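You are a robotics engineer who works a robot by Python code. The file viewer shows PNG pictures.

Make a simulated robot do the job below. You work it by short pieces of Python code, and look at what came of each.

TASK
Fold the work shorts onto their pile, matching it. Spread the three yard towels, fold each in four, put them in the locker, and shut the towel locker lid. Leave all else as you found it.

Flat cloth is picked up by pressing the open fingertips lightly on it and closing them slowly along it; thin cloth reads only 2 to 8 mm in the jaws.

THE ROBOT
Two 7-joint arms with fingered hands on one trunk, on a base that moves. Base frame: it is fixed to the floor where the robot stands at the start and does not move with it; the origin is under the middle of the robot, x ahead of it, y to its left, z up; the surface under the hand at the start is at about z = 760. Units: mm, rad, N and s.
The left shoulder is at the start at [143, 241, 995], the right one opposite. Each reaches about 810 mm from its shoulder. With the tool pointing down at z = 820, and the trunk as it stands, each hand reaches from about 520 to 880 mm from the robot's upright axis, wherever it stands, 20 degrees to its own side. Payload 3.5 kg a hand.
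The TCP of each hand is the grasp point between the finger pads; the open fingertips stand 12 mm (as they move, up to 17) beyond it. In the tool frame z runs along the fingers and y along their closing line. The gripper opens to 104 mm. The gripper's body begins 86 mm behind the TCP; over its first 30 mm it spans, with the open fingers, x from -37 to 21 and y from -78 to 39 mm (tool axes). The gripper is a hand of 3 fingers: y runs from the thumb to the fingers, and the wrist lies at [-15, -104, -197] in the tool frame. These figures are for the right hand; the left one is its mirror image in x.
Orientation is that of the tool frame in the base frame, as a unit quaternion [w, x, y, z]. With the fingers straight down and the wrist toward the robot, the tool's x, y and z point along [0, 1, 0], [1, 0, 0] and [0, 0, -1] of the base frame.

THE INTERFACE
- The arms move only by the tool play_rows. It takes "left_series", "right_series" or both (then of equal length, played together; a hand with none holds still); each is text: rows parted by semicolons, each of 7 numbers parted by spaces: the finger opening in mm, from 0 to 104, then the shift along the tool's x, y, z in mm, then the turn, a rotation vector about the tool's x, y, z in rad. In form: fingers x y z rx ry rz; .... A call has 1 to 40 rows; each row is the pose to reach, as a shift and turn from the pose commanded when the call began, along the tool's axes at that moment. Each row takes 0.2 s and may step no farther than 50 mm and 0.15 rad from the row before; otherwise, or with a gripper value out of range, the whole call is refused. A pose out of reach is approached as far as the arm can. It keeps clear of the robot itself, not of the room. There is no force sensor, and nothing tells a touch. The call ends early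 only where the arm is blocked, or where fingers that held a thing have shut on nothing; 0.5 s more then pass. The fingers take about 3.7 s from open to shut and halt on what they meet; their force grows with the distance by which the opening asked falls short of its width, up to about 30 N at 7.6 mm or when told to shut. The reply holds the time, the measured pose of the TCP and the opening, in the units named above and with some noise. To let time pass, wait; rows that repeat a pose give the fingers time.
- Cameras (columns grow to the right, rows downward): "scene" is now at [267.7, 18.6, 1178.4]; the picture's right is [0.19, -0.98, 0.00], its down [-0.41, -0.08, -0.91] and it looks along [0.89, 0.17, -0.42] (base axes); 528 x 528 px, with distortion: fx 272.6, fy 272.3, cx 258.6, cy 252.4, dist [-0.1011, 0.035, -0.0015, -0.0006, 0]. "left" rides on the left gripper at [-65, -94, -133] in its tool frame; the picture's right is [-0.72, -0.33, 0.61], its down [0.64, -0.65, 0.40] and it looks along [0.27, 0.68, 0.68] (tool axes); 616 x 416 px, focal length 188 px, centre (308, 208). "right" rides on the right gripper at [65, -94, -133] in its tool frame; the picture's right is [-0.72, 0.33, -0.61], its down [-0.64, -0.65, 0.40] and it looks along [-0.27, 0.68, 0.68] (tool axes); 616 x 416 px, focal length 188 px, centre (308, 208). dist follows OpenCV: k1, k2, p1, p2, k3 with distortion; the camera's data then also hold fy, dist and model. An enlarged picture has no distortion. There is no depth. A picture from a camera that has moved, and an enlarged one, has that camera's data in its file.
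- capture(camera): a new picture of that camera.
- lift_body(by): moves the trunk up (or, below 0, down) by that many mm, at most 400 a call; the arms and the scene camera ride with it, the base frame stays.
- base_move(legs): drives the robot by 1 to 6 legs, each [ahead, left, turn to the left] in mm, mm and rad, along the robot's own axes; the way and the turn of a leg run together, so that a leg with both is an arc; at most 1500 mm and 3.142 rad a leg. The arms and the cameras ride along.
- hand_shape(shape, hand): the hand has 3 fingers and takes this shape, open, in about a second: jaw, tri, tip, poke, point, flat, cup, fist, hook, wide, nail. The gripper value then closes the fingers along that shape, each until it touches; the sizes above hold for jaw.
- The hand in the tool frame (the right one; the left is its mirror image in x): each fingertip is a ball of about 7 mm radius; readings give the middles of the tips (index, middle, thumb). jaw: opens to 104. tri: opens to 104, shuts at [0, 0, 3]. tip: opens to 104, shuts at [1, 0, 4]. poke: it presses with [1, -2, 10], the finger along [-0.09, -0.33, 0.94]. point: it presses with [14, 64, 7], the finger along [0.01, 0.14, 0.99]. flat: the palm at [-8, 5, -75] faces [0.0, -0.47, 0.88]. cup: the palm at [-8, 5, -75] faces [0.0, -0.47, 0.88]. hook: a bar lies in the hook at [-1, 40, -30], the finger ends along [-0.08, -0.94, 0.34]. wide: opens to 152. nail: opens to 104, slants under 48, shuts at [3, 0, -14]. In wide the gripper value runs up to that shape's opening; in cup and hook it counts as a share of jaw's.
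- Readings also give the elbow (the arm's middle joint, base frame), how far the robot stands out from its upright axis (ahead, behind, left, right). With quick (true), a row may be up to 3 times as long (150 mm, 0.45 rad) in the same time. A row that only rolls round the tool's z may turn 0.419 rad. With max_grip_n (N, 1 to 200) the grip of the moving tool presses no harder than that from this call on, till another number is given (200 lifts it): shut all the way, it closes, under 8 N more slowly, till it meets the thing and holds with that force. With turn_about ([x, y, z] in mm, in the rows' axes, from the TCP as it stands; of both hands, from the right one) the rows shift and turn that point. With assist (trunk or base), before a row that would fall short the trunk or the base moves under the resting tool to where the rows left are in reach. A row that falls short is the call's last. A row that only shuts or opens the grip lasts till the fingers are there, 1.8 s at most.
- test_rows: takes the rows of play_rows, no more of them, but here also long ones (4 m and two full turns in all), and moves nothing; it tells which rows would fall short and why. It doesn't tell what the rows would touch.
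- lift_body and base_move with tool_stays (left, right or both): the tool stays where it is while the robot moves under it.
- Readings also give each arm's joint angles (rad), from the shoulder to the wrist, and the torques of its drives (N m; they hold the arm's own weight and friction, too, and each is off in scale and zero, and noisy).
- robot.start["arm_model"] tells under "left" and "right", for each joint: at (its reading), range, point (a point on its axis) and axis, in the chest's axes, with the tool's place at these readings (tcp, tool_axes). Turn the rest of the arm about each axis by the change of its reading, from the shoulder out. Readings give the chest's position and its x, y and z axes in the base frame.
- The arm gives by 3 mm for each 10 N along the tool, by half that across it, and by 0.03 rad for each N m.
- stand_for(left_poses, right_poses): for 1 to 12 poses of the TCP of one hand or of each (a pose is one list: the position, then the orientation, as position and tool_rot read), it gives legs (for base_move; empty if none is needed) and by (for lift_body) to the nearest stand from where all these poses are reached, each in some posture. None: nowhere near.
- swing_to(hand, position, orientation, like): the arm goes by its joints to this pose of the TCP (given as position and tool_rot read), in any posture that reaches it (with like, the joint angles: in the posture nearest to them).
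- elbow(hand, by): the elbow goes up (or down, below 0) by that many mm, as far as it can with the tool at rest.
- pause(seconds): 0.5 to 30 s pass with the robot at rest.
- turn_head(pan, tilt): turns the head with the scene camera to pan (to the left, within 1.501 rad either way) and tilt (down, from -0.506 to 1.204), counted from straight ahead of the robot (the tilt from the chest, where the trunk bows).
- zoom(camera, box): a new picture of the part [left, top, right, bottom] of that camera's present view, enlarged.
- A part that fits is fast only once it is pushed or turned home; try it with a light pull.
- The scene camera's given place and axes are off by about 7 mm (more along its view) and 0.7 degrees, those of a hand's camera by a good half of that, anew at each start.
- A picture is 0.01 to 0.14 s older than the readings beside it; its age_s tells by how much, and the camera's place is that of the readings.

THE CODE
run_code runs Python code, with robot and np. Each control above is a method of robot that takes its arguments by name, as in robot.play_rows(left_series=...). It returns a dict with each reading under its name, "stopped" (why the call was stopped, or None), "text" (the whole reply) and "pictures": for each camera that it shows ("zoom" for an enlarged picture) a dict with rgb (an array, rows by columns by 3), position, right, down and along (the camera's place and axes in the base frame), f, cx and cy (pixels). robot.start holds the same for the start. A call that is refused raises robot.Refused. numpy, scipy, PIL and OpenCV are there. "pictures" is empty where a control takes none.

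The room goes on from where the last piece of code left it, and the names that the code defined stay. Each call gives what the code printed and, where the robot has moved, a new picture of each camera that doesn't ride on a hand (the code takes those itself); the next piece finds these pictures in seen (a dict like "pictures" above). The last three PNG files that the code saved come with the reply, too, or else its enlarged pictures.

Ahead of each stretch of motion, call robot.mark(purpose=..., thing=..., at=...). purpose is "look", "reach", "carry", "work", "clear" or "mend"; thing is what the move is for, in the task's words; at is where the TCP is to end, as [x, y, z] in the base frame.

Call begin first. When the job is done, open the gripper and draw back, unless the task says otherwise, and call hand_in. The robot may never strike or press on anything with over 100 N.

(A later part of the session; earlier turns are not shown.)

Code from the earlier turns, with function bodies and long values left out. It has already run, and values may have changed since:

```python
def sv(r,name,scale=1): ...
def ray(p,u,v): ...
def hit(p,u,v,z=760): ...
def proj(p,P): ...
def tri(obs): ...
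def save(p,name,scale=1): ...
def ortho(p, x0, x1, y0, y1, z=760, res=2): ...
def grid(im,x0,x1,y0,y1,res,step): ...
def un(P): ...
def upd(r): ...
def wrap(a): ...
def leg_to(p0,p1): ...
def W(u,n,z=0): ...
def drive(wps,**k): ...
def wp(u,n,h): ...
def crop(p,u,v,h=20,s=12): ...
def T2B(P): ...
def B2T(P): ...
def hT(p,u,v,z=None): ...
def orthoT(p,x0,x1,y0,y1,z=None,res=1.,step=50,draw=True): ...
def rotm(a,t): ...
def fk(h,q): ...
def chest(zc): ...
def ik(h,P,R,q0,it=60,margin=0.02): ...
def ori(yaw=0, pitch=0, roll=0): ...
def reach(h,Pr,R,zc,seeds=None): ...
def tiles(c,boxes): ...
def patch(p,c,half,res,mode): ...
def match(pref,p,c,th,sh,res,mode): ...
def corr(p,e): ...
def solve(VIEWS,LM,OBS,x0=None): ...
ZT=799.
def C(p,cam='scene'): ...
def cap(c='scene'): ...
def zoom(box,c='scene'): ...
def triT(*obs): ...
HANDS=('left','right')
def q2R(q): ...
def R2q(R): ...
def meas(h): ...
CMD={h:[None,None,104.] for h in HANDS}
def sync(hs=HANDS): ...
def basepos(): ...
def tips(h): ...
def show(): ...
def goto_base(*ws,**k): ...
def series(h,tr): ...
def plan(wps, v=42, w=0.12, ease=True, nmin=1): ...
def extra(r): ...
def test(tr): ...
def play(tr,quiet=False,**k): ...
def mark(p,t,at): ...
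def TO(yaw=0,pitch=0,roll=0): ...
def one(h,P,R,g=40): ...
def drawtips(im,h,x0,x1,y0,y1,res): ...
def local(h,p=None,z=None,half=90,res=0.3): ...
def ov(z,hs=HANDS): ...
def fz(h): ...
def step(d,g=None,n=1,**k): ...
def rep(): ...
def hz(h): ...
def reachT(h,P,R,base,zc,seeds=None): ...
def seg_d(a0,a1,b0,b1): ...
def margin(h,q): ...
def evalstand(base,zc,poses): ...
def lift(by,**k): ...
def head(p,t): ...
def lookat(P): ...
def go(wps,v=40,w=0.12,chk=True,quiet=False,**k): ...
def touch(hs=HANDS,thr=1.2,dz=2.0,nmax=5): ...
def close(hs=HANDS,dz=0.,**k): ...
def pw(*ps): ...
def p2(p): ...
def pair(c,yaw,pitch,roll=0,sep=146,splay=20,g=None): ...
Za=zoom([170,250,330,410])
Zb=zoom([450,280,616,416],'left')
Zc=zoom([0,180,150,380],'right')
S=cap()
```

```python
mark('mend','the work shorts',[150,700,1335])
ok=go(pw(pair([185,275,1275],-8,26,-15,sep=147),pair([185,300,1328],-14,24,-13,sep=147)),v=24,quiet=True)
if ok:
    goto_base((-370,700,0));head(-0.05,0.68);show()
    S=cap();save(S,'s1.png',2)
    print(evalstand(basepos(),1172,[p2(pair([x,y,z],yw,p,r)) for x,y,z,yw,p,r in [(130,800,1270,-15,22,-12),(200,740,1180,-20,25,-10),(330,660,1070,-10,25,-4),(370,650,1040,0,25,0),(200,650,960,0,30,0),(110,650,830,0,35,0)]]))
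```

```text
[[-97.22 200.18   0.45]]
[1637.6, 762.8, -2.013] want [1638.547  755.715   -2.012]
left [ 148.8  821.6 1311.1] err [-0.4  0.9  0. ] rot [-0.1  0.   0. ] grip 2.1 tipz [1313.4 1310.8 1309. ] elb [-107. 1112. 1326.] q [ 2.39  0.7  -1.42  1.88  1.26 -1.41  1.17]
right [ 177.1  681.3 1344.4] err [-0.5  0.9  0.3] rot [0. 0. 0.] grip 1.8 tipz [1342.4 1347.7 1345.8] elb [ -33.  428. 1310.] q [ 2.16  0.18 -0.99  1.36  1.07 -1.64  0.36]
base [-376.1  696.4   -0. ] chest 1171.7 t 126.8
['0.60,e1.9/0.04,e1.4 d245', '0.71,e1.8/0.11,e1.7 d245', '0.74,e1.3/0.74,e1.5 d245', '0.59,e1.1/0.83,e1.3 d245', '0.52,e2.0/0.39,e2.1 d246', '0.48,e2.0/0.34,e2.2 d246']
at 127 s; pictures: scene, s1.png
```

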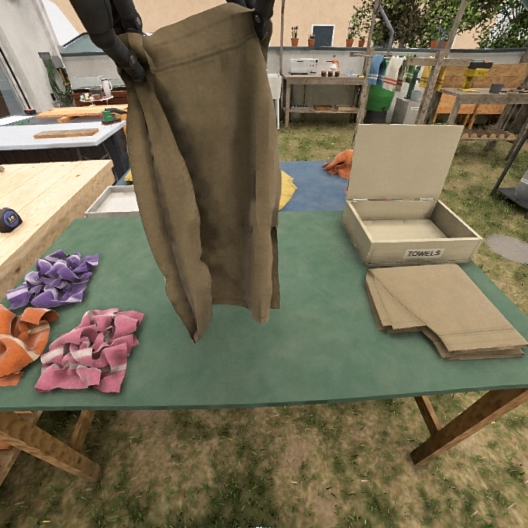

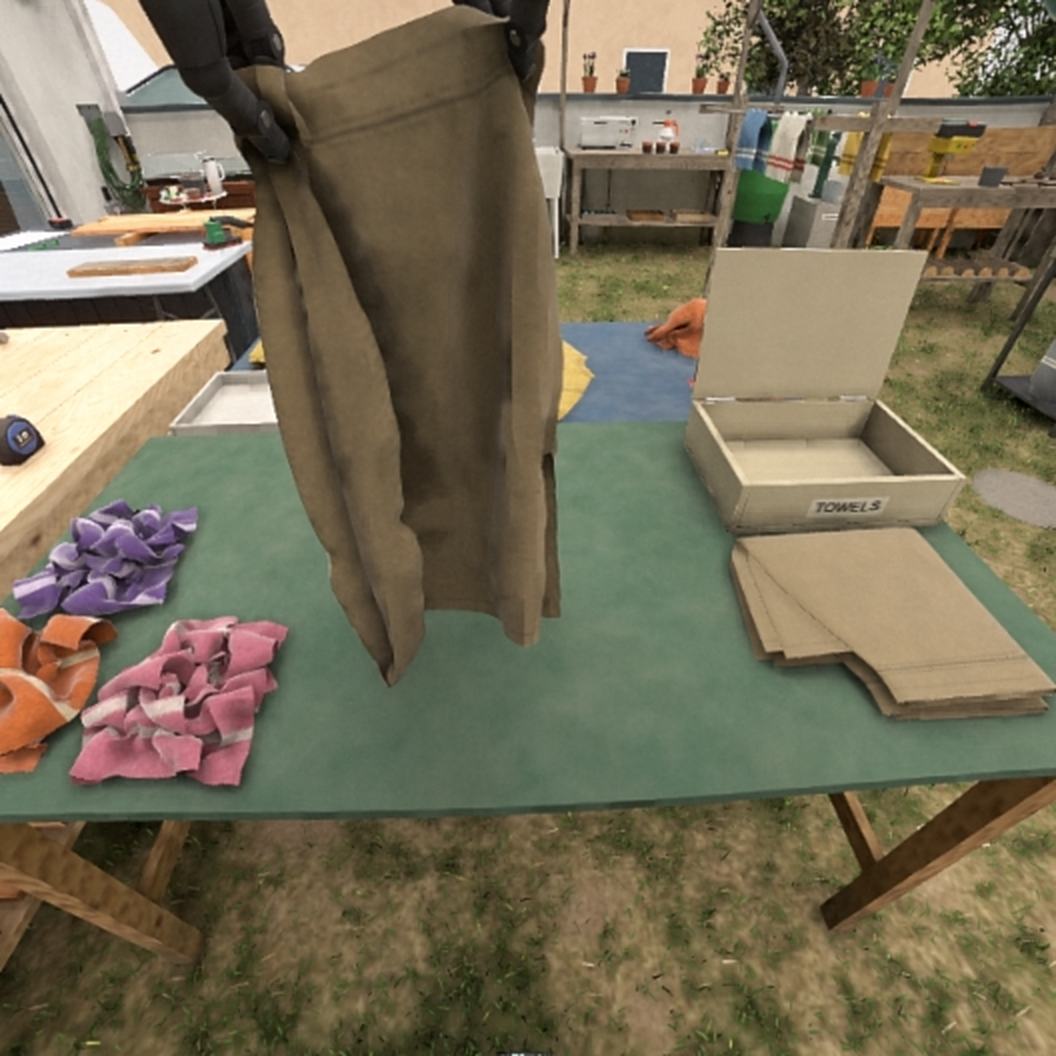

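```python
mark('work','the work shorts',[240,580,1190])
ok=go(pw(pair([165,795,1290],2,24,-15,sep=147),pair([165,785,1243],-3,25,-16,sep=147),pair([175,690,1220],-10,26,-16,sep=147),pair([240,640,1175],-12,28,-13,sep=147)),v=22,w=0.08)
S=cap();save(zoom([140,180,360,400]),'a.png',2)
save(orthoT(S,0,450,450,950,z=ZT+8,res=0.6),'c.png')
```

```text
left [ 254.4  711.  1158.3] err [-0.5  0.9 -0.2] rot [-0.1 -0.1 -0.2] grip 2.1 tipz [1161.4 1158.5 1156. ] elb [ -33. 1067. 1232.] q [ 1.96  0.53 -1.53  1.69  0.93 -0.81  1.  ]
right [ 224.4  570.1 1191.6] err [-0.7  0.2  0.1] rot [-0.2  0.3 -0.1] grip 1.8 tipz [1189.6 1195.8 1192.3] elb [ -38.  333. 1258.] q [ 2.05  0.52 -1.42  1.8   0.86 -1.57  0.87]
base [-376.1  696.4   -0. ] chest 1170.4 t 130.7
at 131 s; pictures: scene, a.png, c.png
```

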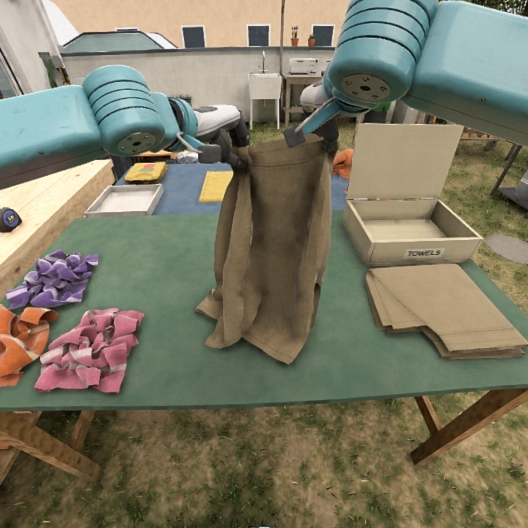

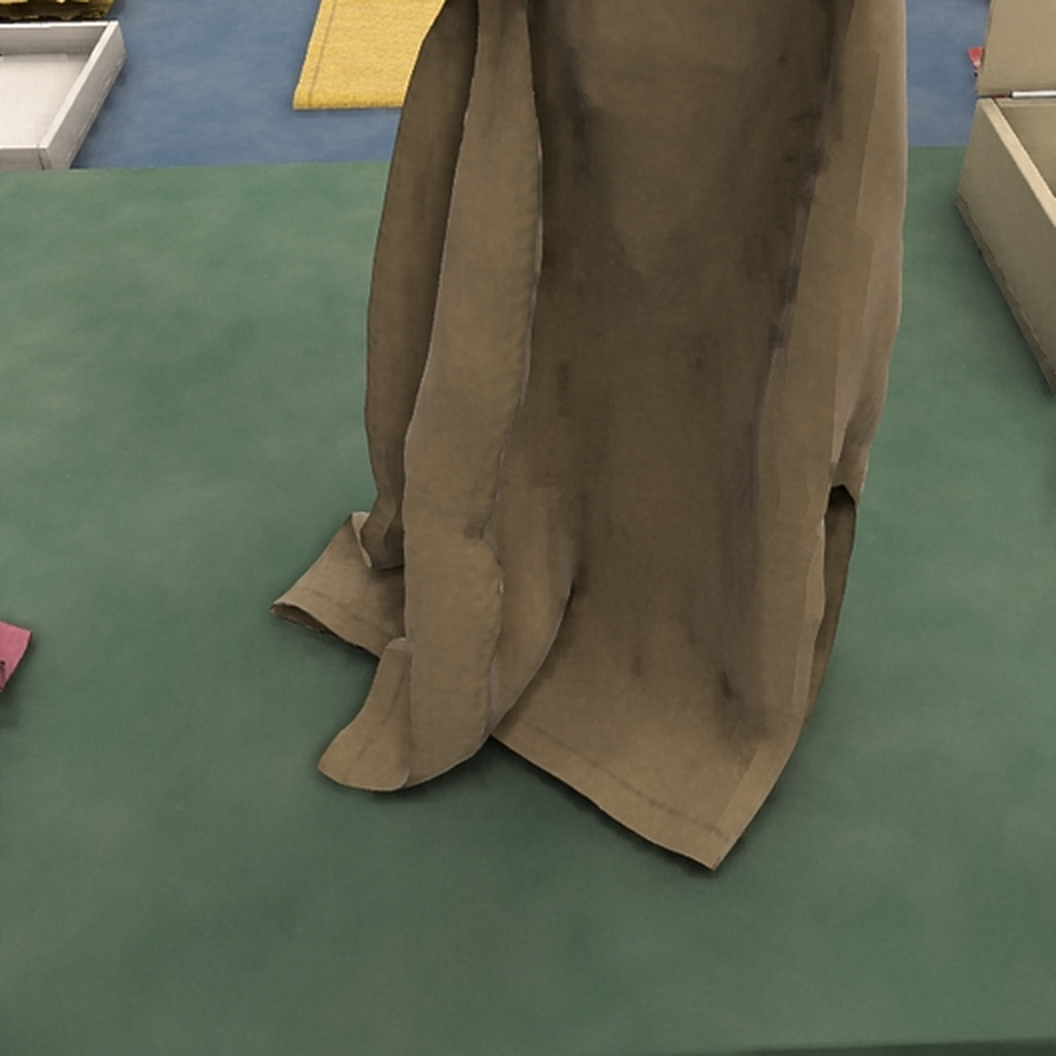

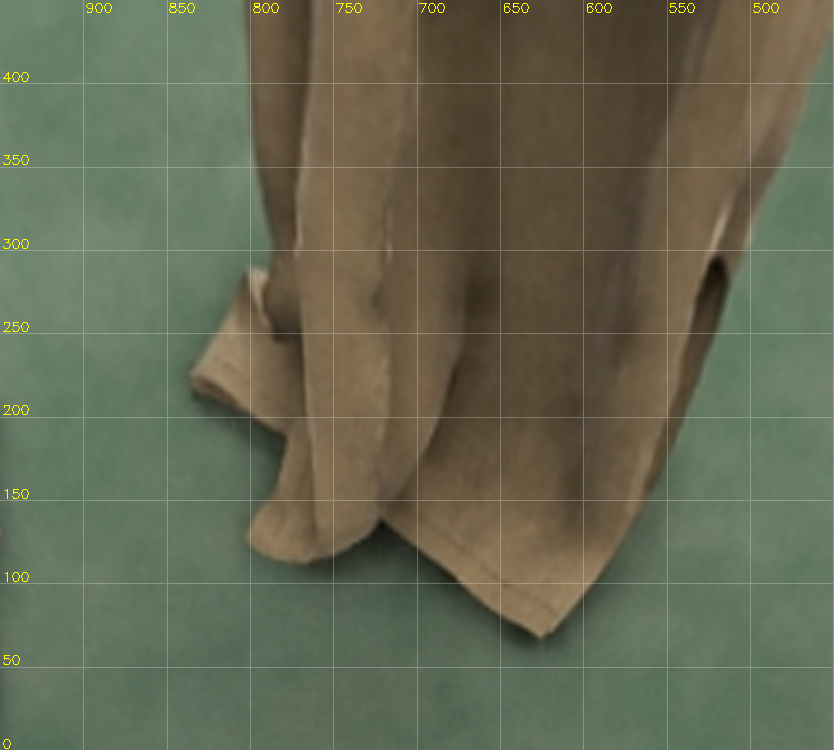

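```python
mark('work','the work shorts',[390,500,985])
ok=go(pw(pair([305,600,1110],-20,28,-7,sep=147),pair([385,575,1020],-22,26,0,sep=147),pair([415,570,975],-20,24,2,sep=147)),v=22,w=0.08)
S=cap();save(zoom([150,170,370,390]),'a.png',2)
save(orthoT(S,0,500,400,950,z=ZT+8,res=0.6),'c.png')
save(np.hstack([cap('left')['rgb'],cap('right')['rgb']]),'b.png')
```

```text
NOT PLAYED: left hand would fall short: row 11, 12, 13, 14, 15, 16 (row 11: the arm is stretched; short by 6.0 mm and 0.0 rad; the last pose is in reach with the trunk moved by -200.0 mm; with assist the robot looks for a place from which the rows are in reach)
left fingertips at the last pose, as now bent (base frame): [[1223.0, 49.0, 977.0], [1239.0, 38.0, 980.0], [1238.0, 55.0, 975.0]]
right fingertips at the last pose, as now bent (base frame): [[1138.0, 147.0, 972.0], [1119.0, 152.0, 973.0], [1132.0, 157.0, 973.0]]
at 132 s; pictures: scene, a.png, c.png, b.png
```

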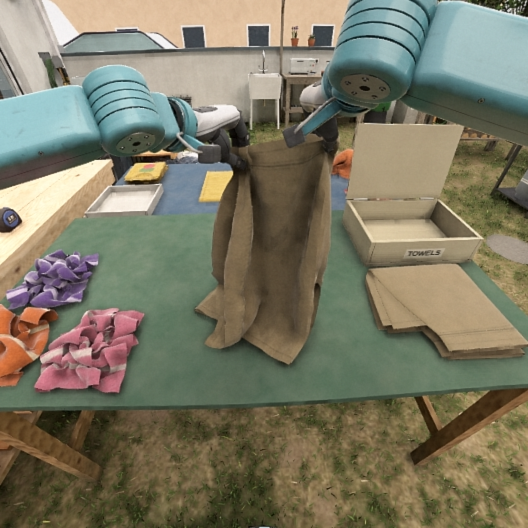

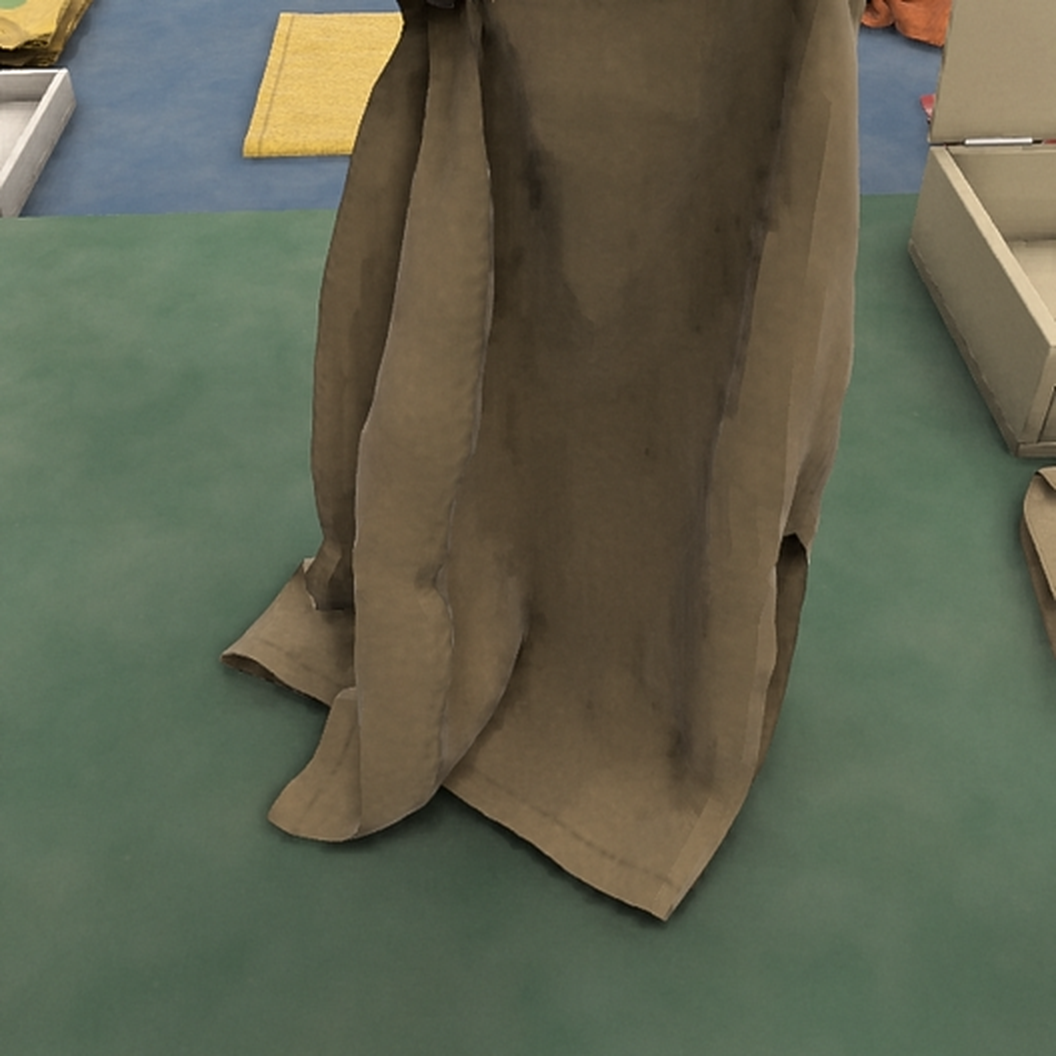

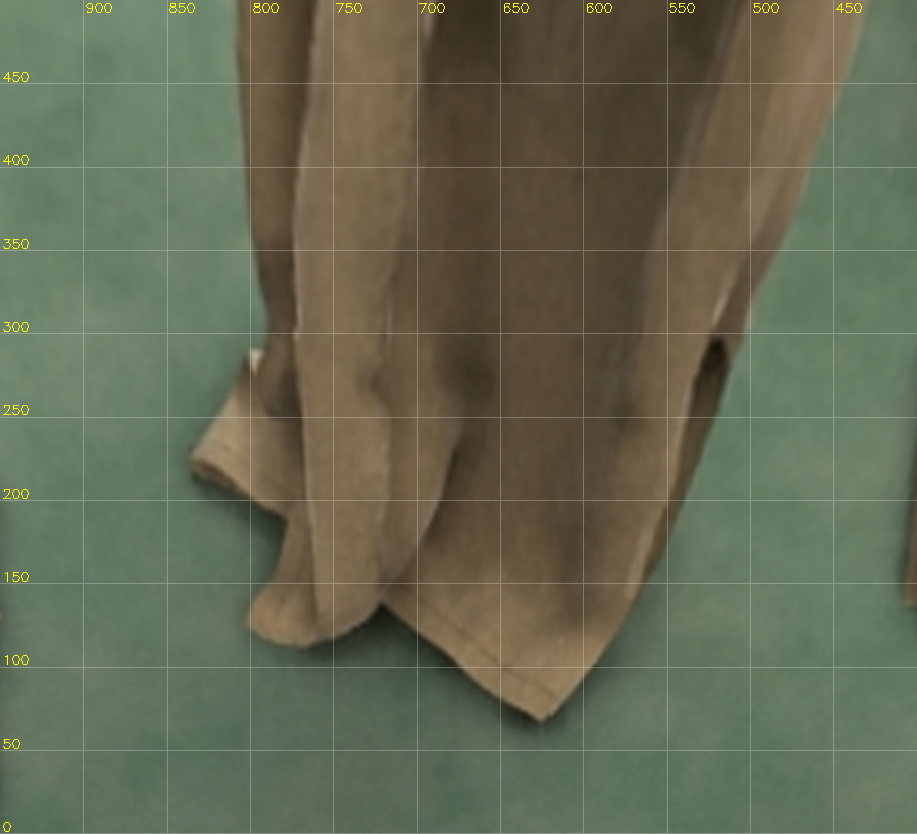

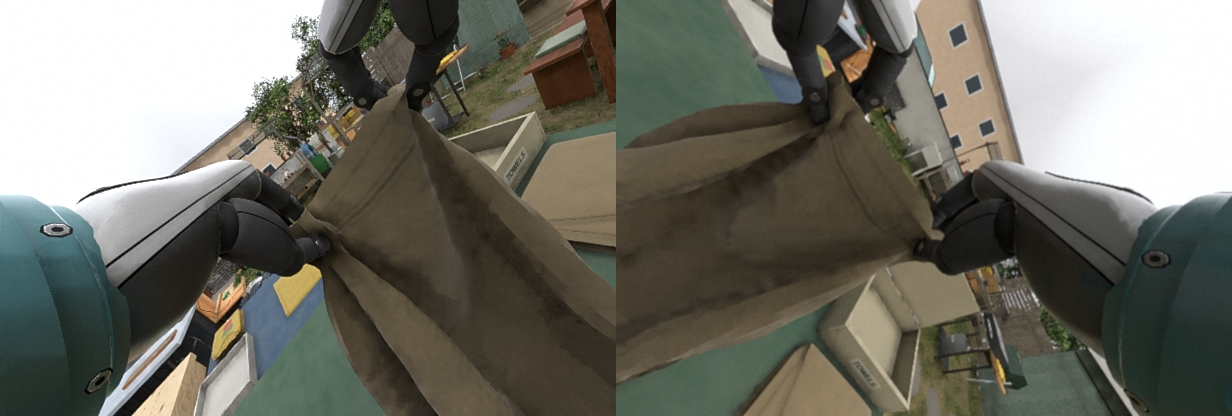

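```python
mark('work','the work shorts',[410,510,990])
goto_base((-262,730,-8));lift(-90);show()
ok=go(pw(pair([400,580,1030],-20,26,-4,sep=147),pair([445,572,975],-18,22,1,sep=147)),v=20,w=0.08)
head(-0.05,0.75)
S=cap();save(S,'a.png',2)
save(orthoT(S,0,550,400,950,z=ZT+8,res=0.6),'c.png')
save(np.hstack([cap('left')['rgb'],cap('right')['rgb']]),'b.png')
```

```text
[[111.58  41.57  -0.14]]
[1616.7, 642.7, -2.154] want [1619.532  645.25    -2.152]
left [ 362.4  656.  1069.9] err [0. 0. 0.] rot [0. 0. 0.] grip 2.1 tipz [1073.  1070.6 1067.7] elb [ 172. 1015. 1028.] q [ 1.59  0.41 -0.9   1.83  0.74 -1.24  0.72]
right [ 313.   521.4 1103.1] err [0. 0. 0.] rot [0. 0. 0.] grip 1.8 tipz [1101.1 1107.4 1103.8] elb [  87.  349. 1073.] q [ 1.75  0.38 -0.9   1.92  0.53 -1.94  0.6 ]
base [-258.1  728.7   -8.1] chest 1081.4 t 134.7
left [469.1 641.4 974.6] err [ 1.4 -0.5 -1.7] rot [-0.  -0.4 -0.1] grip 2.1 tipz [974.1 977.2 971.6] elb [ 179.  952. 1030.] q [ 1.62  0.21 -1.05  1.25  0.71 -1.05  0.38]
right [423.3 503.1 971.9] err [ 1.   1.  -1.8] rot [ 0.3 -0.2  0.2] grip 1.8 tipz [970.9 972.5 972.2] elb [ 67. 341. 987.] q [ 1.44  0.41 -0.86  1.61  0.45 -1.36  0.62]
base [-258.   728.7   -8.1] chest 1081.1 t 137.4
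at 138 s; pictures: scene, a.png, c.png, b.png
```

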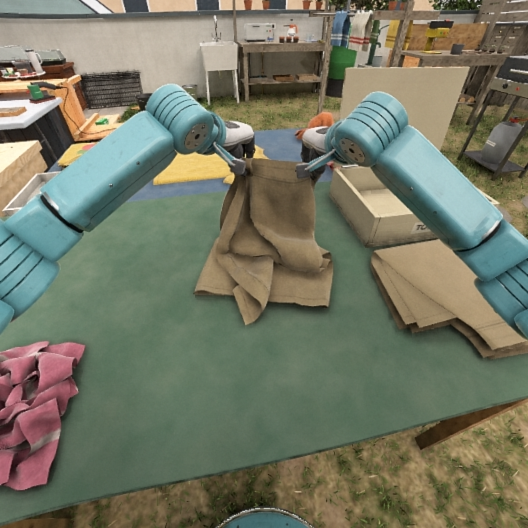

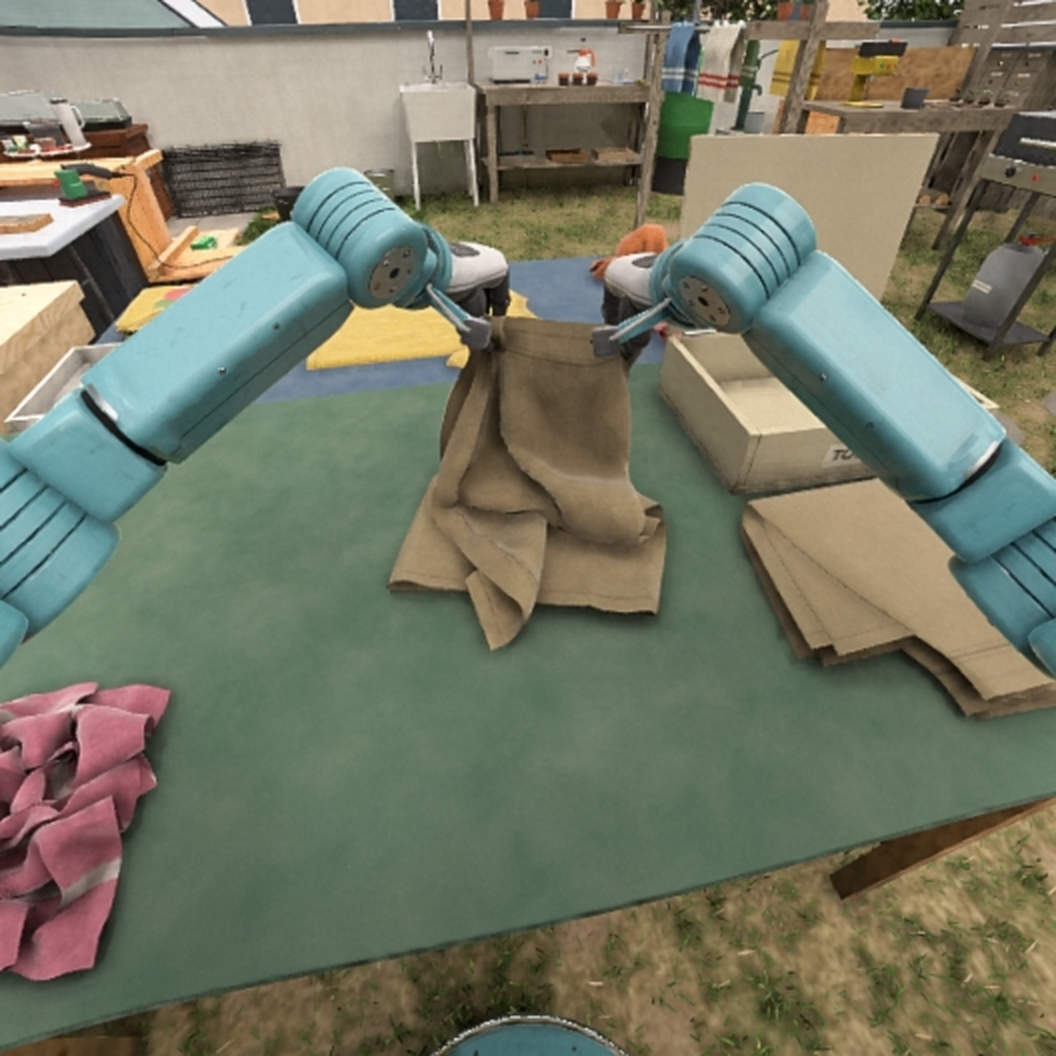

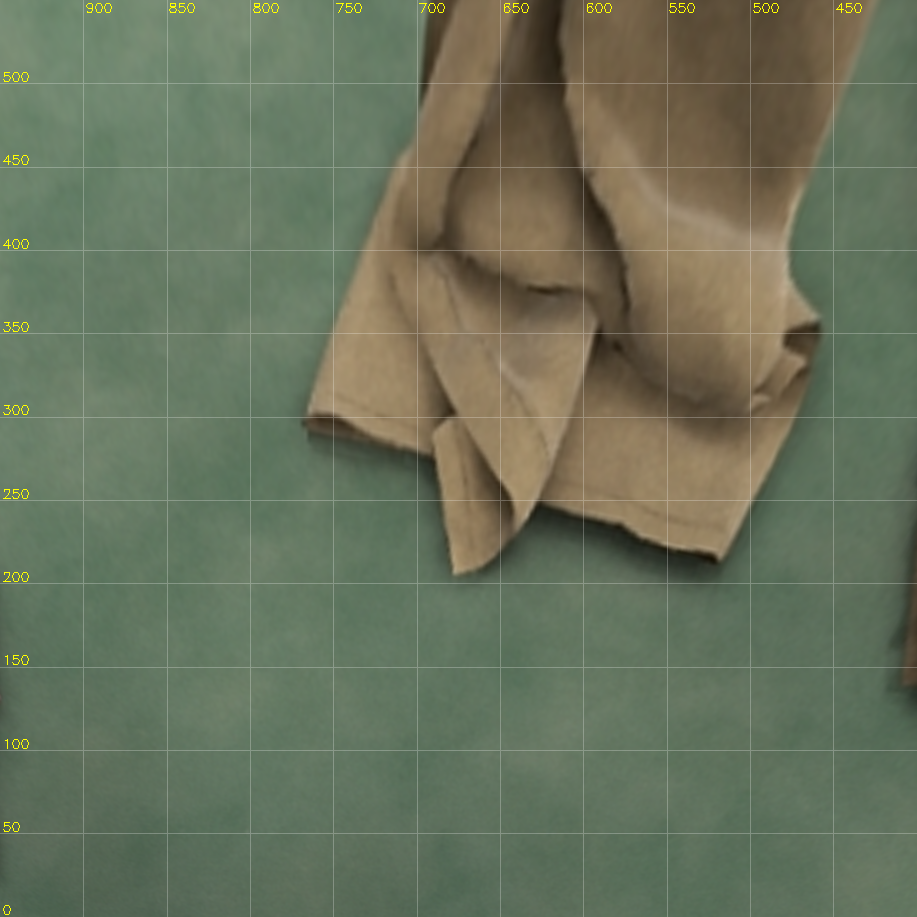

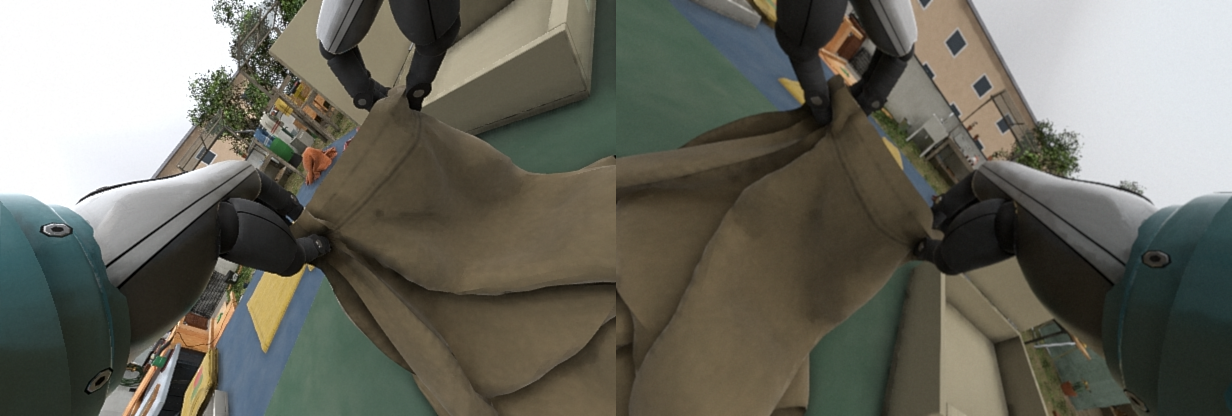

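```python
mark('mend','the work shorts',[100,660,1330])
lift(100)
ok=go(pw(pair([370,610,1190],-14,24,-6,sep=147),pair([300,690,1310],-8,22,-15,sep=147)),v=30,w=0.08,quiet=True)
if ok:
    goto_base((-455,720,0));head(0,0.66);show()
    S=cap();save(S,'a.png',2)
```

```text
[[-193.4   -20.98    0.13]]
[1700.3, 821.4, -2.016] want [1692.944  824.023   -2.012]
left [ 102.9  830.2 1293.8] err [-0.8  0.1  0.2] rot [0. 0. 0.] grip 2.1 tipz [1296.  1293.5 1292.1] elb [ -92. 1050. 1180.] q [ 1.64  0.33 -0.48  1.77  0.81 -1.78  0.61]
right [ 104.6  688.3 1330.1] err [-0.7 -0.1  0. ] rot [0. 0. 0.] grip 1.5 tipz [1327.2 1333.3 1331.5] elb [-119.  462. 1322.] q [ 2.17  0.16 -1.1   1.33  1.01 -1.72  0.49]
base [-456.1  727.7   -0.2] chest 1180.9 t 147.3
at 147 s; pictures: scene, a.png
```

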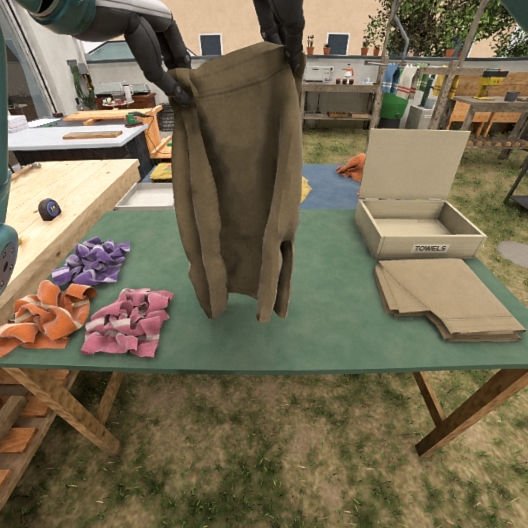

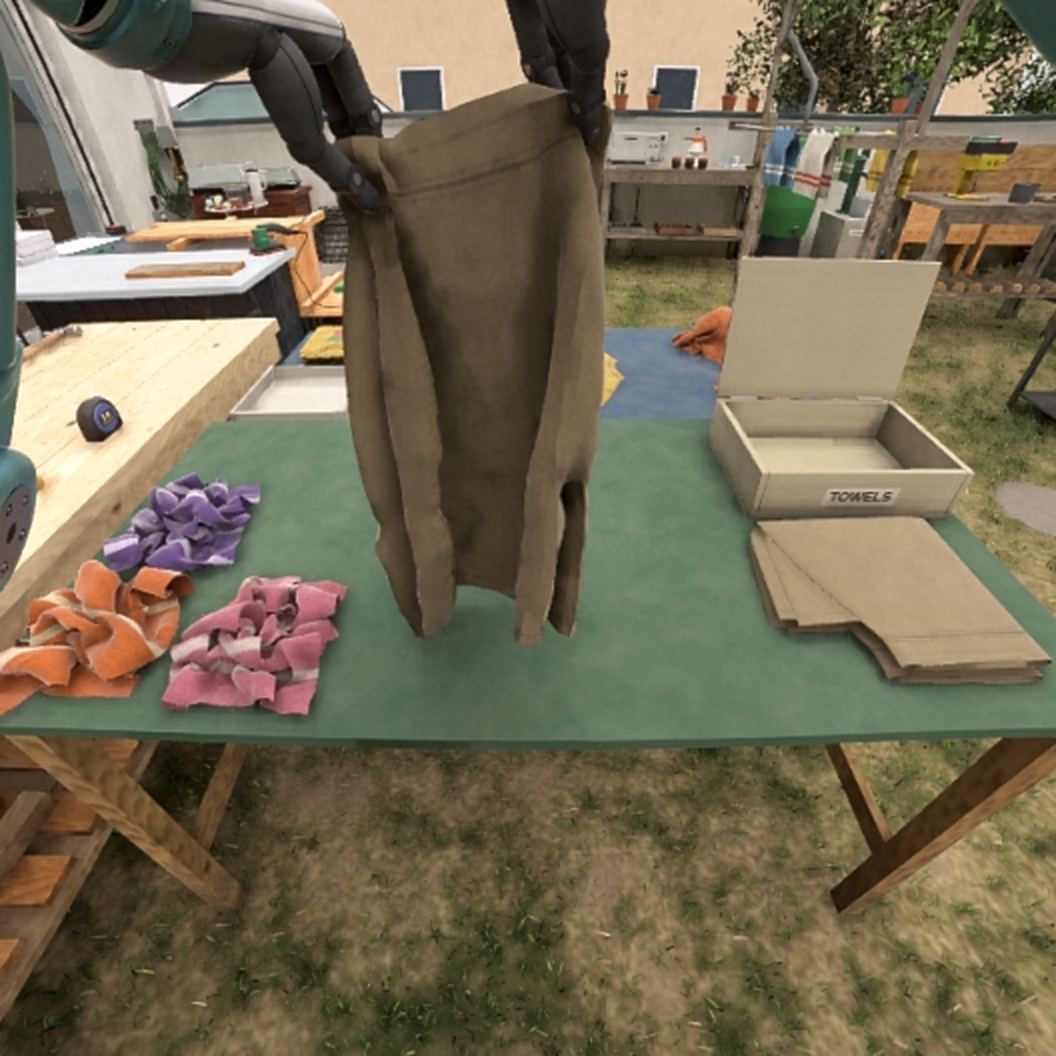

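```python
mark('mend','the work shorts',[60,620,880])
goto_base((-625,700,0))
lift(-170)
ok=go(pw(pair([-60,690,1040],0,15,-6,sep=147),pair([-20,680,920],0,10,-2,sep=147),pair([60,675,862],0,5,0,sep=147),pair([110,675,855],0,4,0,sep=147)),v=26,w=0.08)
head(0,0.55)
S=cap();save(S,'a.png',2)
save(np.hstack([cap('left')['rgb'],cap('right')['rgb']]),'b.png')
```

```text
[[-168.86  -28.05    0.  ]]
[1746.1, 983.4, -2.011] want [1747.489  986.272   -2.012]
left [109.1 748.8 853.3] err [-0.9  0.3 -1.7] rot [-0. -0. -0.] grip 2.1 tipz [849.4 853.5 851.7] elb [-190.  983.  959.] q [ 1.71  0.24 -1.07  1.21  0.85 -1.3   0.49]
right [108.1 601.5 854. ] err [-1.9 -0.  -1. ] rot [-0.1  0.4  0.2] grip 1.5 tipz [851.9 850.  854.4] elb [-198.  368.  979.] q [ 1.79  0.38 -1.22  1.27  1.02 -1.21  0.5 ]
base [-627.8  694.4   -0.2] chest 1010.5 t 155.8
at 157 s; pictures: scene, a.png, b.png
```

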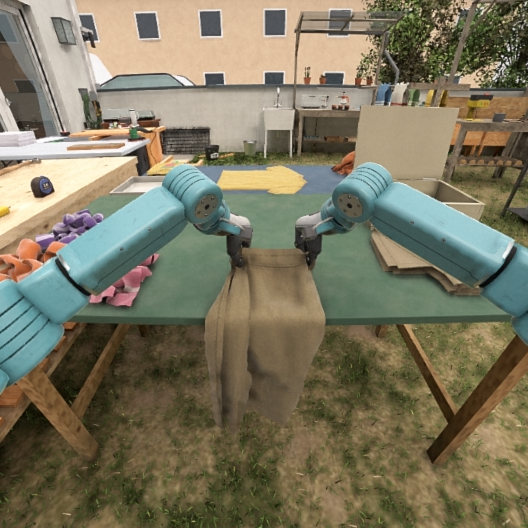

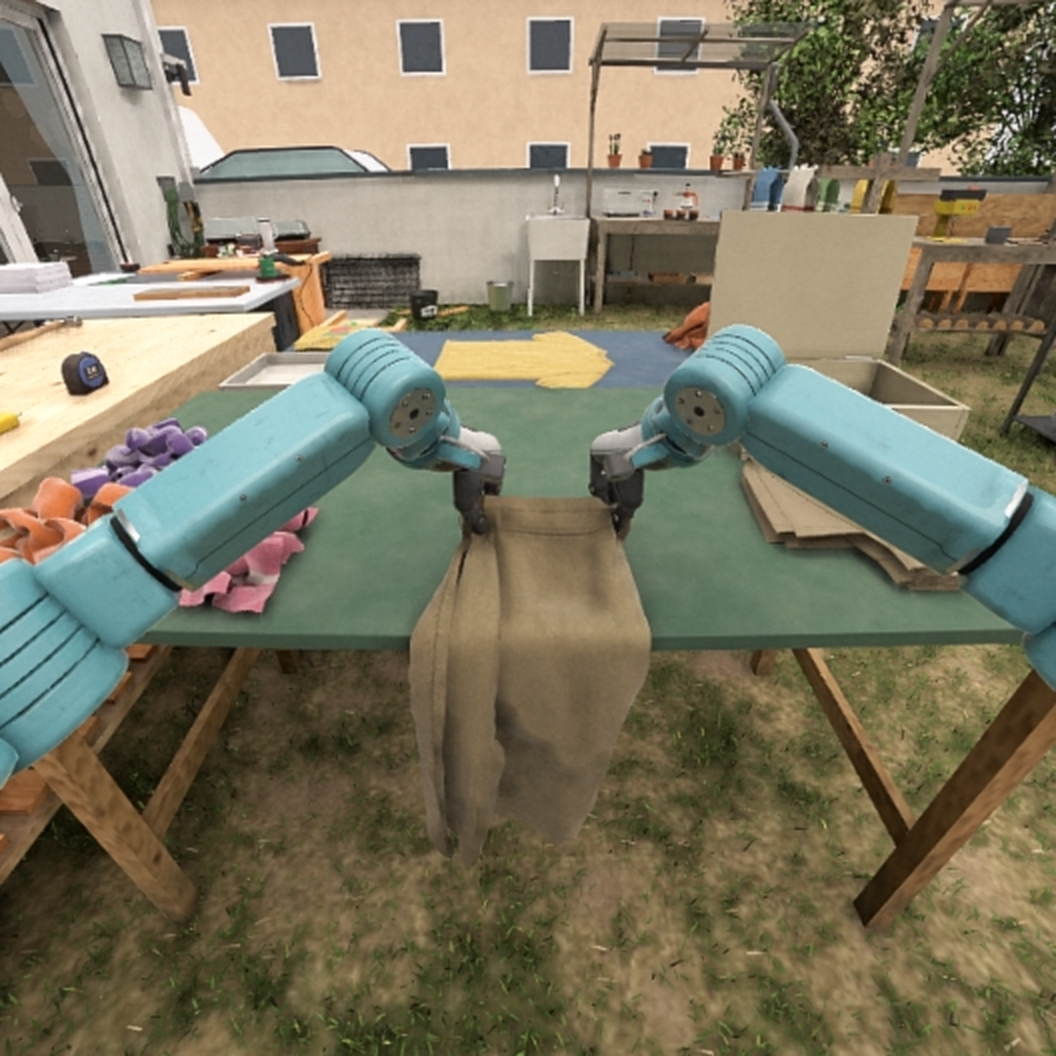

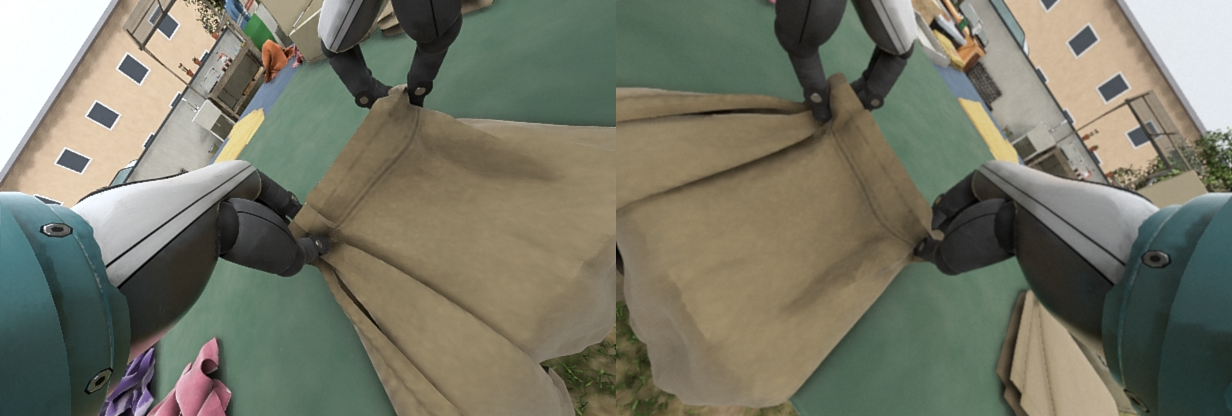

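```python
mark('mend','the work shorts',[490,605,850])
goto_base((-248,700,0));head(0,0.8);show()
S=cap();save(S,'a.png',2)
save(orthoT(S,-20,600,450,950,z=ZT+8,res=0.6),'c.png')
```

```text
[[379.83   6.25   0.  ]]
[1590.8, 639.3, -1.997] want [1586.426  645.409   -2.012]
left [489.7 766.4 853.2] err [0.3 0.  0.2] rot [0. 0. 0.] grip 2.1 tipz [849.4 853.4 851.6] elb [186. 997. 959.] q [ 1.71  0.23 -1.07  1.21  0.85 -1.29  0.49]
right [490.5 618.5 853.4] err [ 0.4 -0.1  0.2] rot [ 0.  -0.1  0. ] grip 1.5 tipz [851.3 849.5 853.8] elb [186. 381. 979.] q [ 1.79  0.39 -1.22  1.27  1.02 -1.21  0.5 ]
base [-243.9  706.6    0.9] chest 1010.4 t 161.2
at 161 s; pictures: scene, a.png, c.png
```

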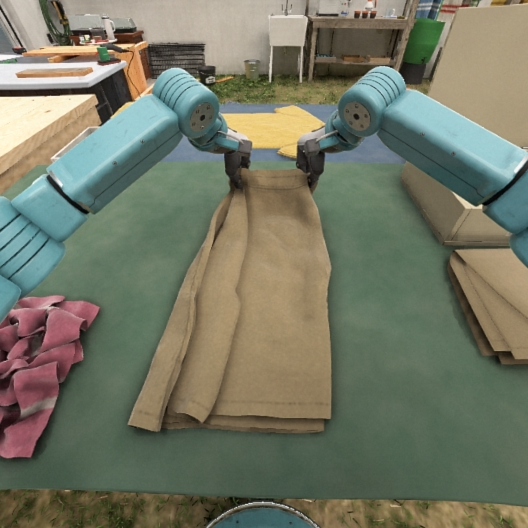

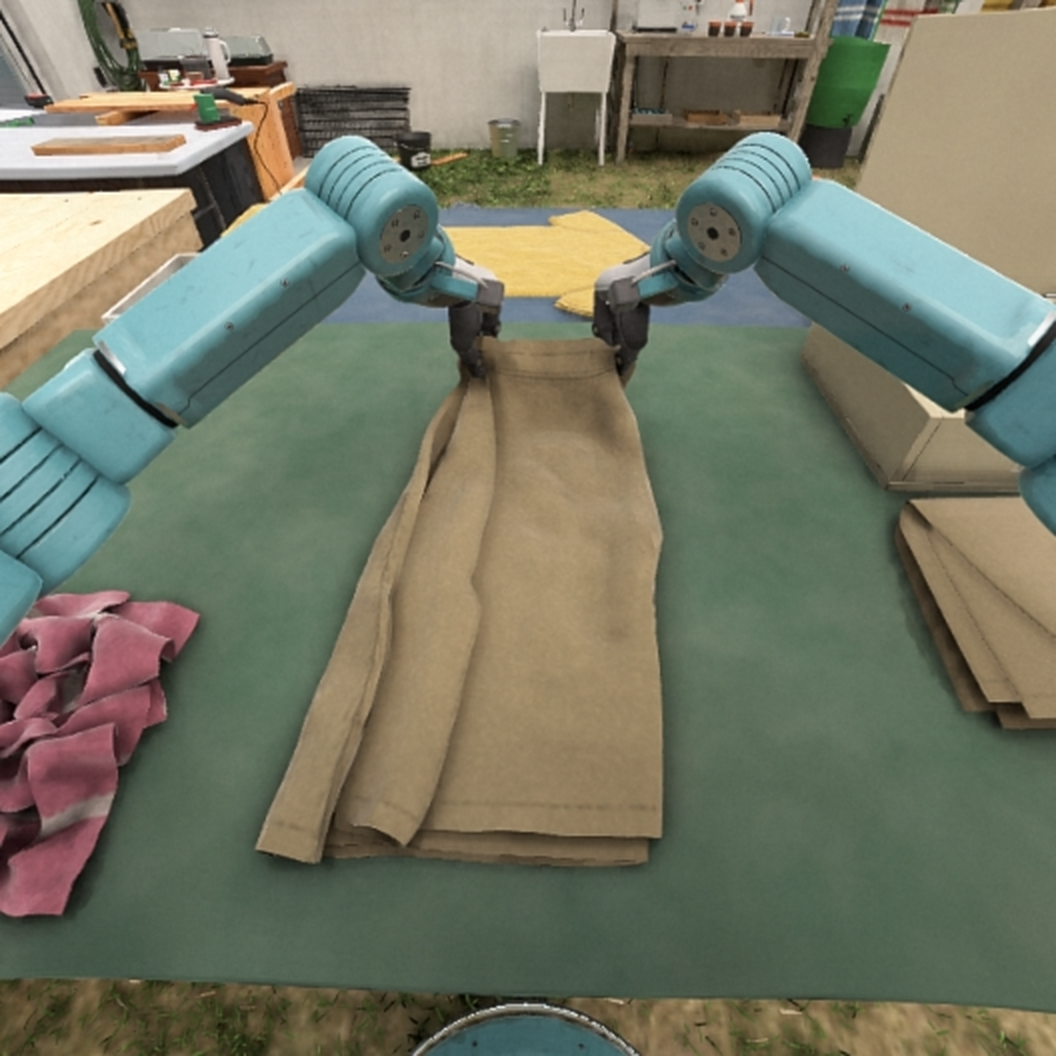

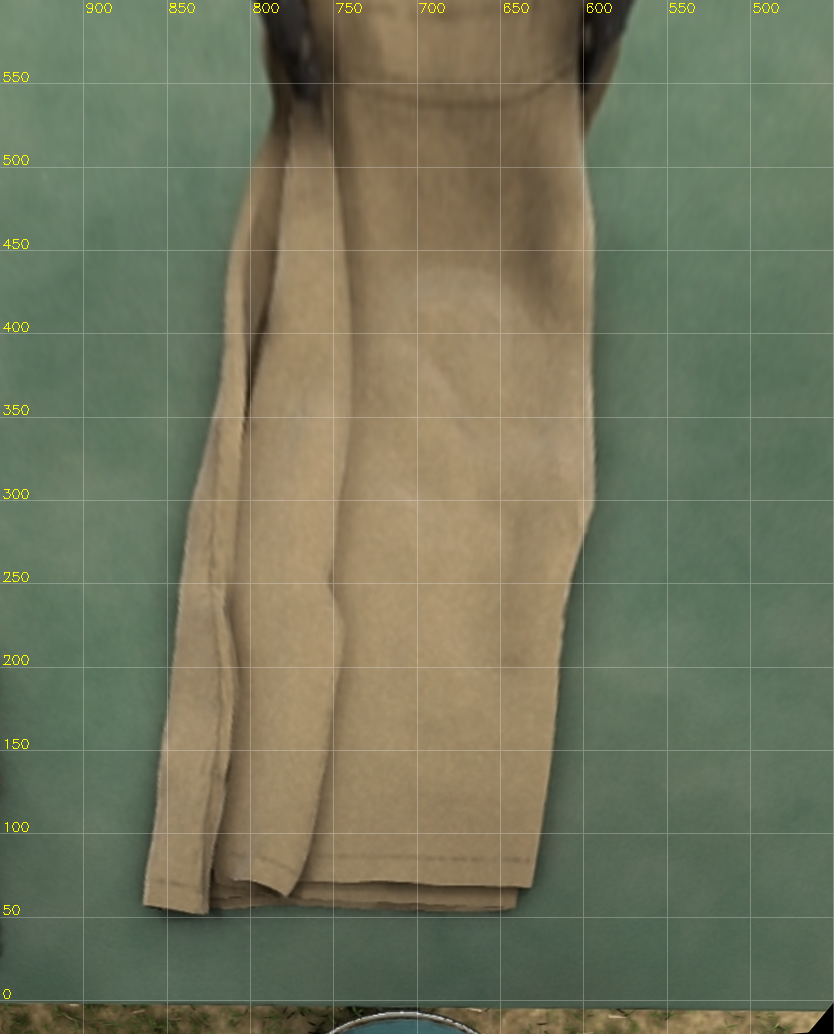

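```python
def release(hs=HANDS,g=36,rise=0.6):
    n=int(np.ceil(g/5.6));tr={h:[(CMD[h][0]+[0,0,rise*(i+1)],CMD[h][1],g*(i+1)/n) for i in range(n)] for h in hs};return tr
def chain(*fs):
    # each f() builds rows from CMD; they are joined into one call
    keep={h:list(CMD[h]) for h in HANDS};parts=[]
    for f in fs:
        t=f();n=len(next(iter(t.values())))
        parts.append((t,n,{h:list(CMD[h]) for h in HANDS}))
        for h in t: CMD[h]=list(t[h][-1])
    CMD.update(keep);hs={h for t,n,c in parts for h in t}
    return {h:sum([t[h] if h in t else [tuple(c[h])]*n for t,n,c in parts],[]) for h in hs}
def run(tr,quiet=False,**k):
    t=robot.test_rows(**{h+'_series':series(h,x[:40]) for h,x in tr.items()})['text']
    if 'every row' not in t: print('NOT PLAYED:',t); return False
    return play(tr,quiet=quiet,**k)
mark('mend','the work shorts',[530,618,890])
tr=chain(lambda:plan(pw(pair([530,692,820],0,2,0,sep=148)),v=14),lambda:release(g=40),lambda:plan(pw(pair([532,692,885],0,2,0,sep=165,g=50)),v=25))
run(tr)
S=cap();save(S,'a.png',2)
save(orthoT(S,-20,650,450,950,z=ZT+8,res=0.6),'c.png')
save(np.hstack([cap('left')['rgb'],cap('right')['rgb']]),'b.png')
```

```text
left [532.9 774.3 884.1] err [ 0.9 -0.2 -0.9] rot [-0.2  0.3  0.1] grip 48.6 tipz [880.4 880.6 880.6] elb [ 194.  947. 1002.] q [ 1.85  0.06 -1.    0.74  0.94 -1.24  0.22]
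right [532.4 609.5 885.1] err [ 0.4 -0.   0.1] rot [-0.2 -0.2 -0.1] grip 48.6 tipz [882.5 882.5 880.8] elb [ 197.  426. 1006.] q [ 1.88  0.23 -1.16  0.89  1.09 -1.21  0.27]
base [-243.9  706.6    0.9] chest 1010.4 t 167.4
at 167 s; pictures: scene, a.png, c.png, b.png
```

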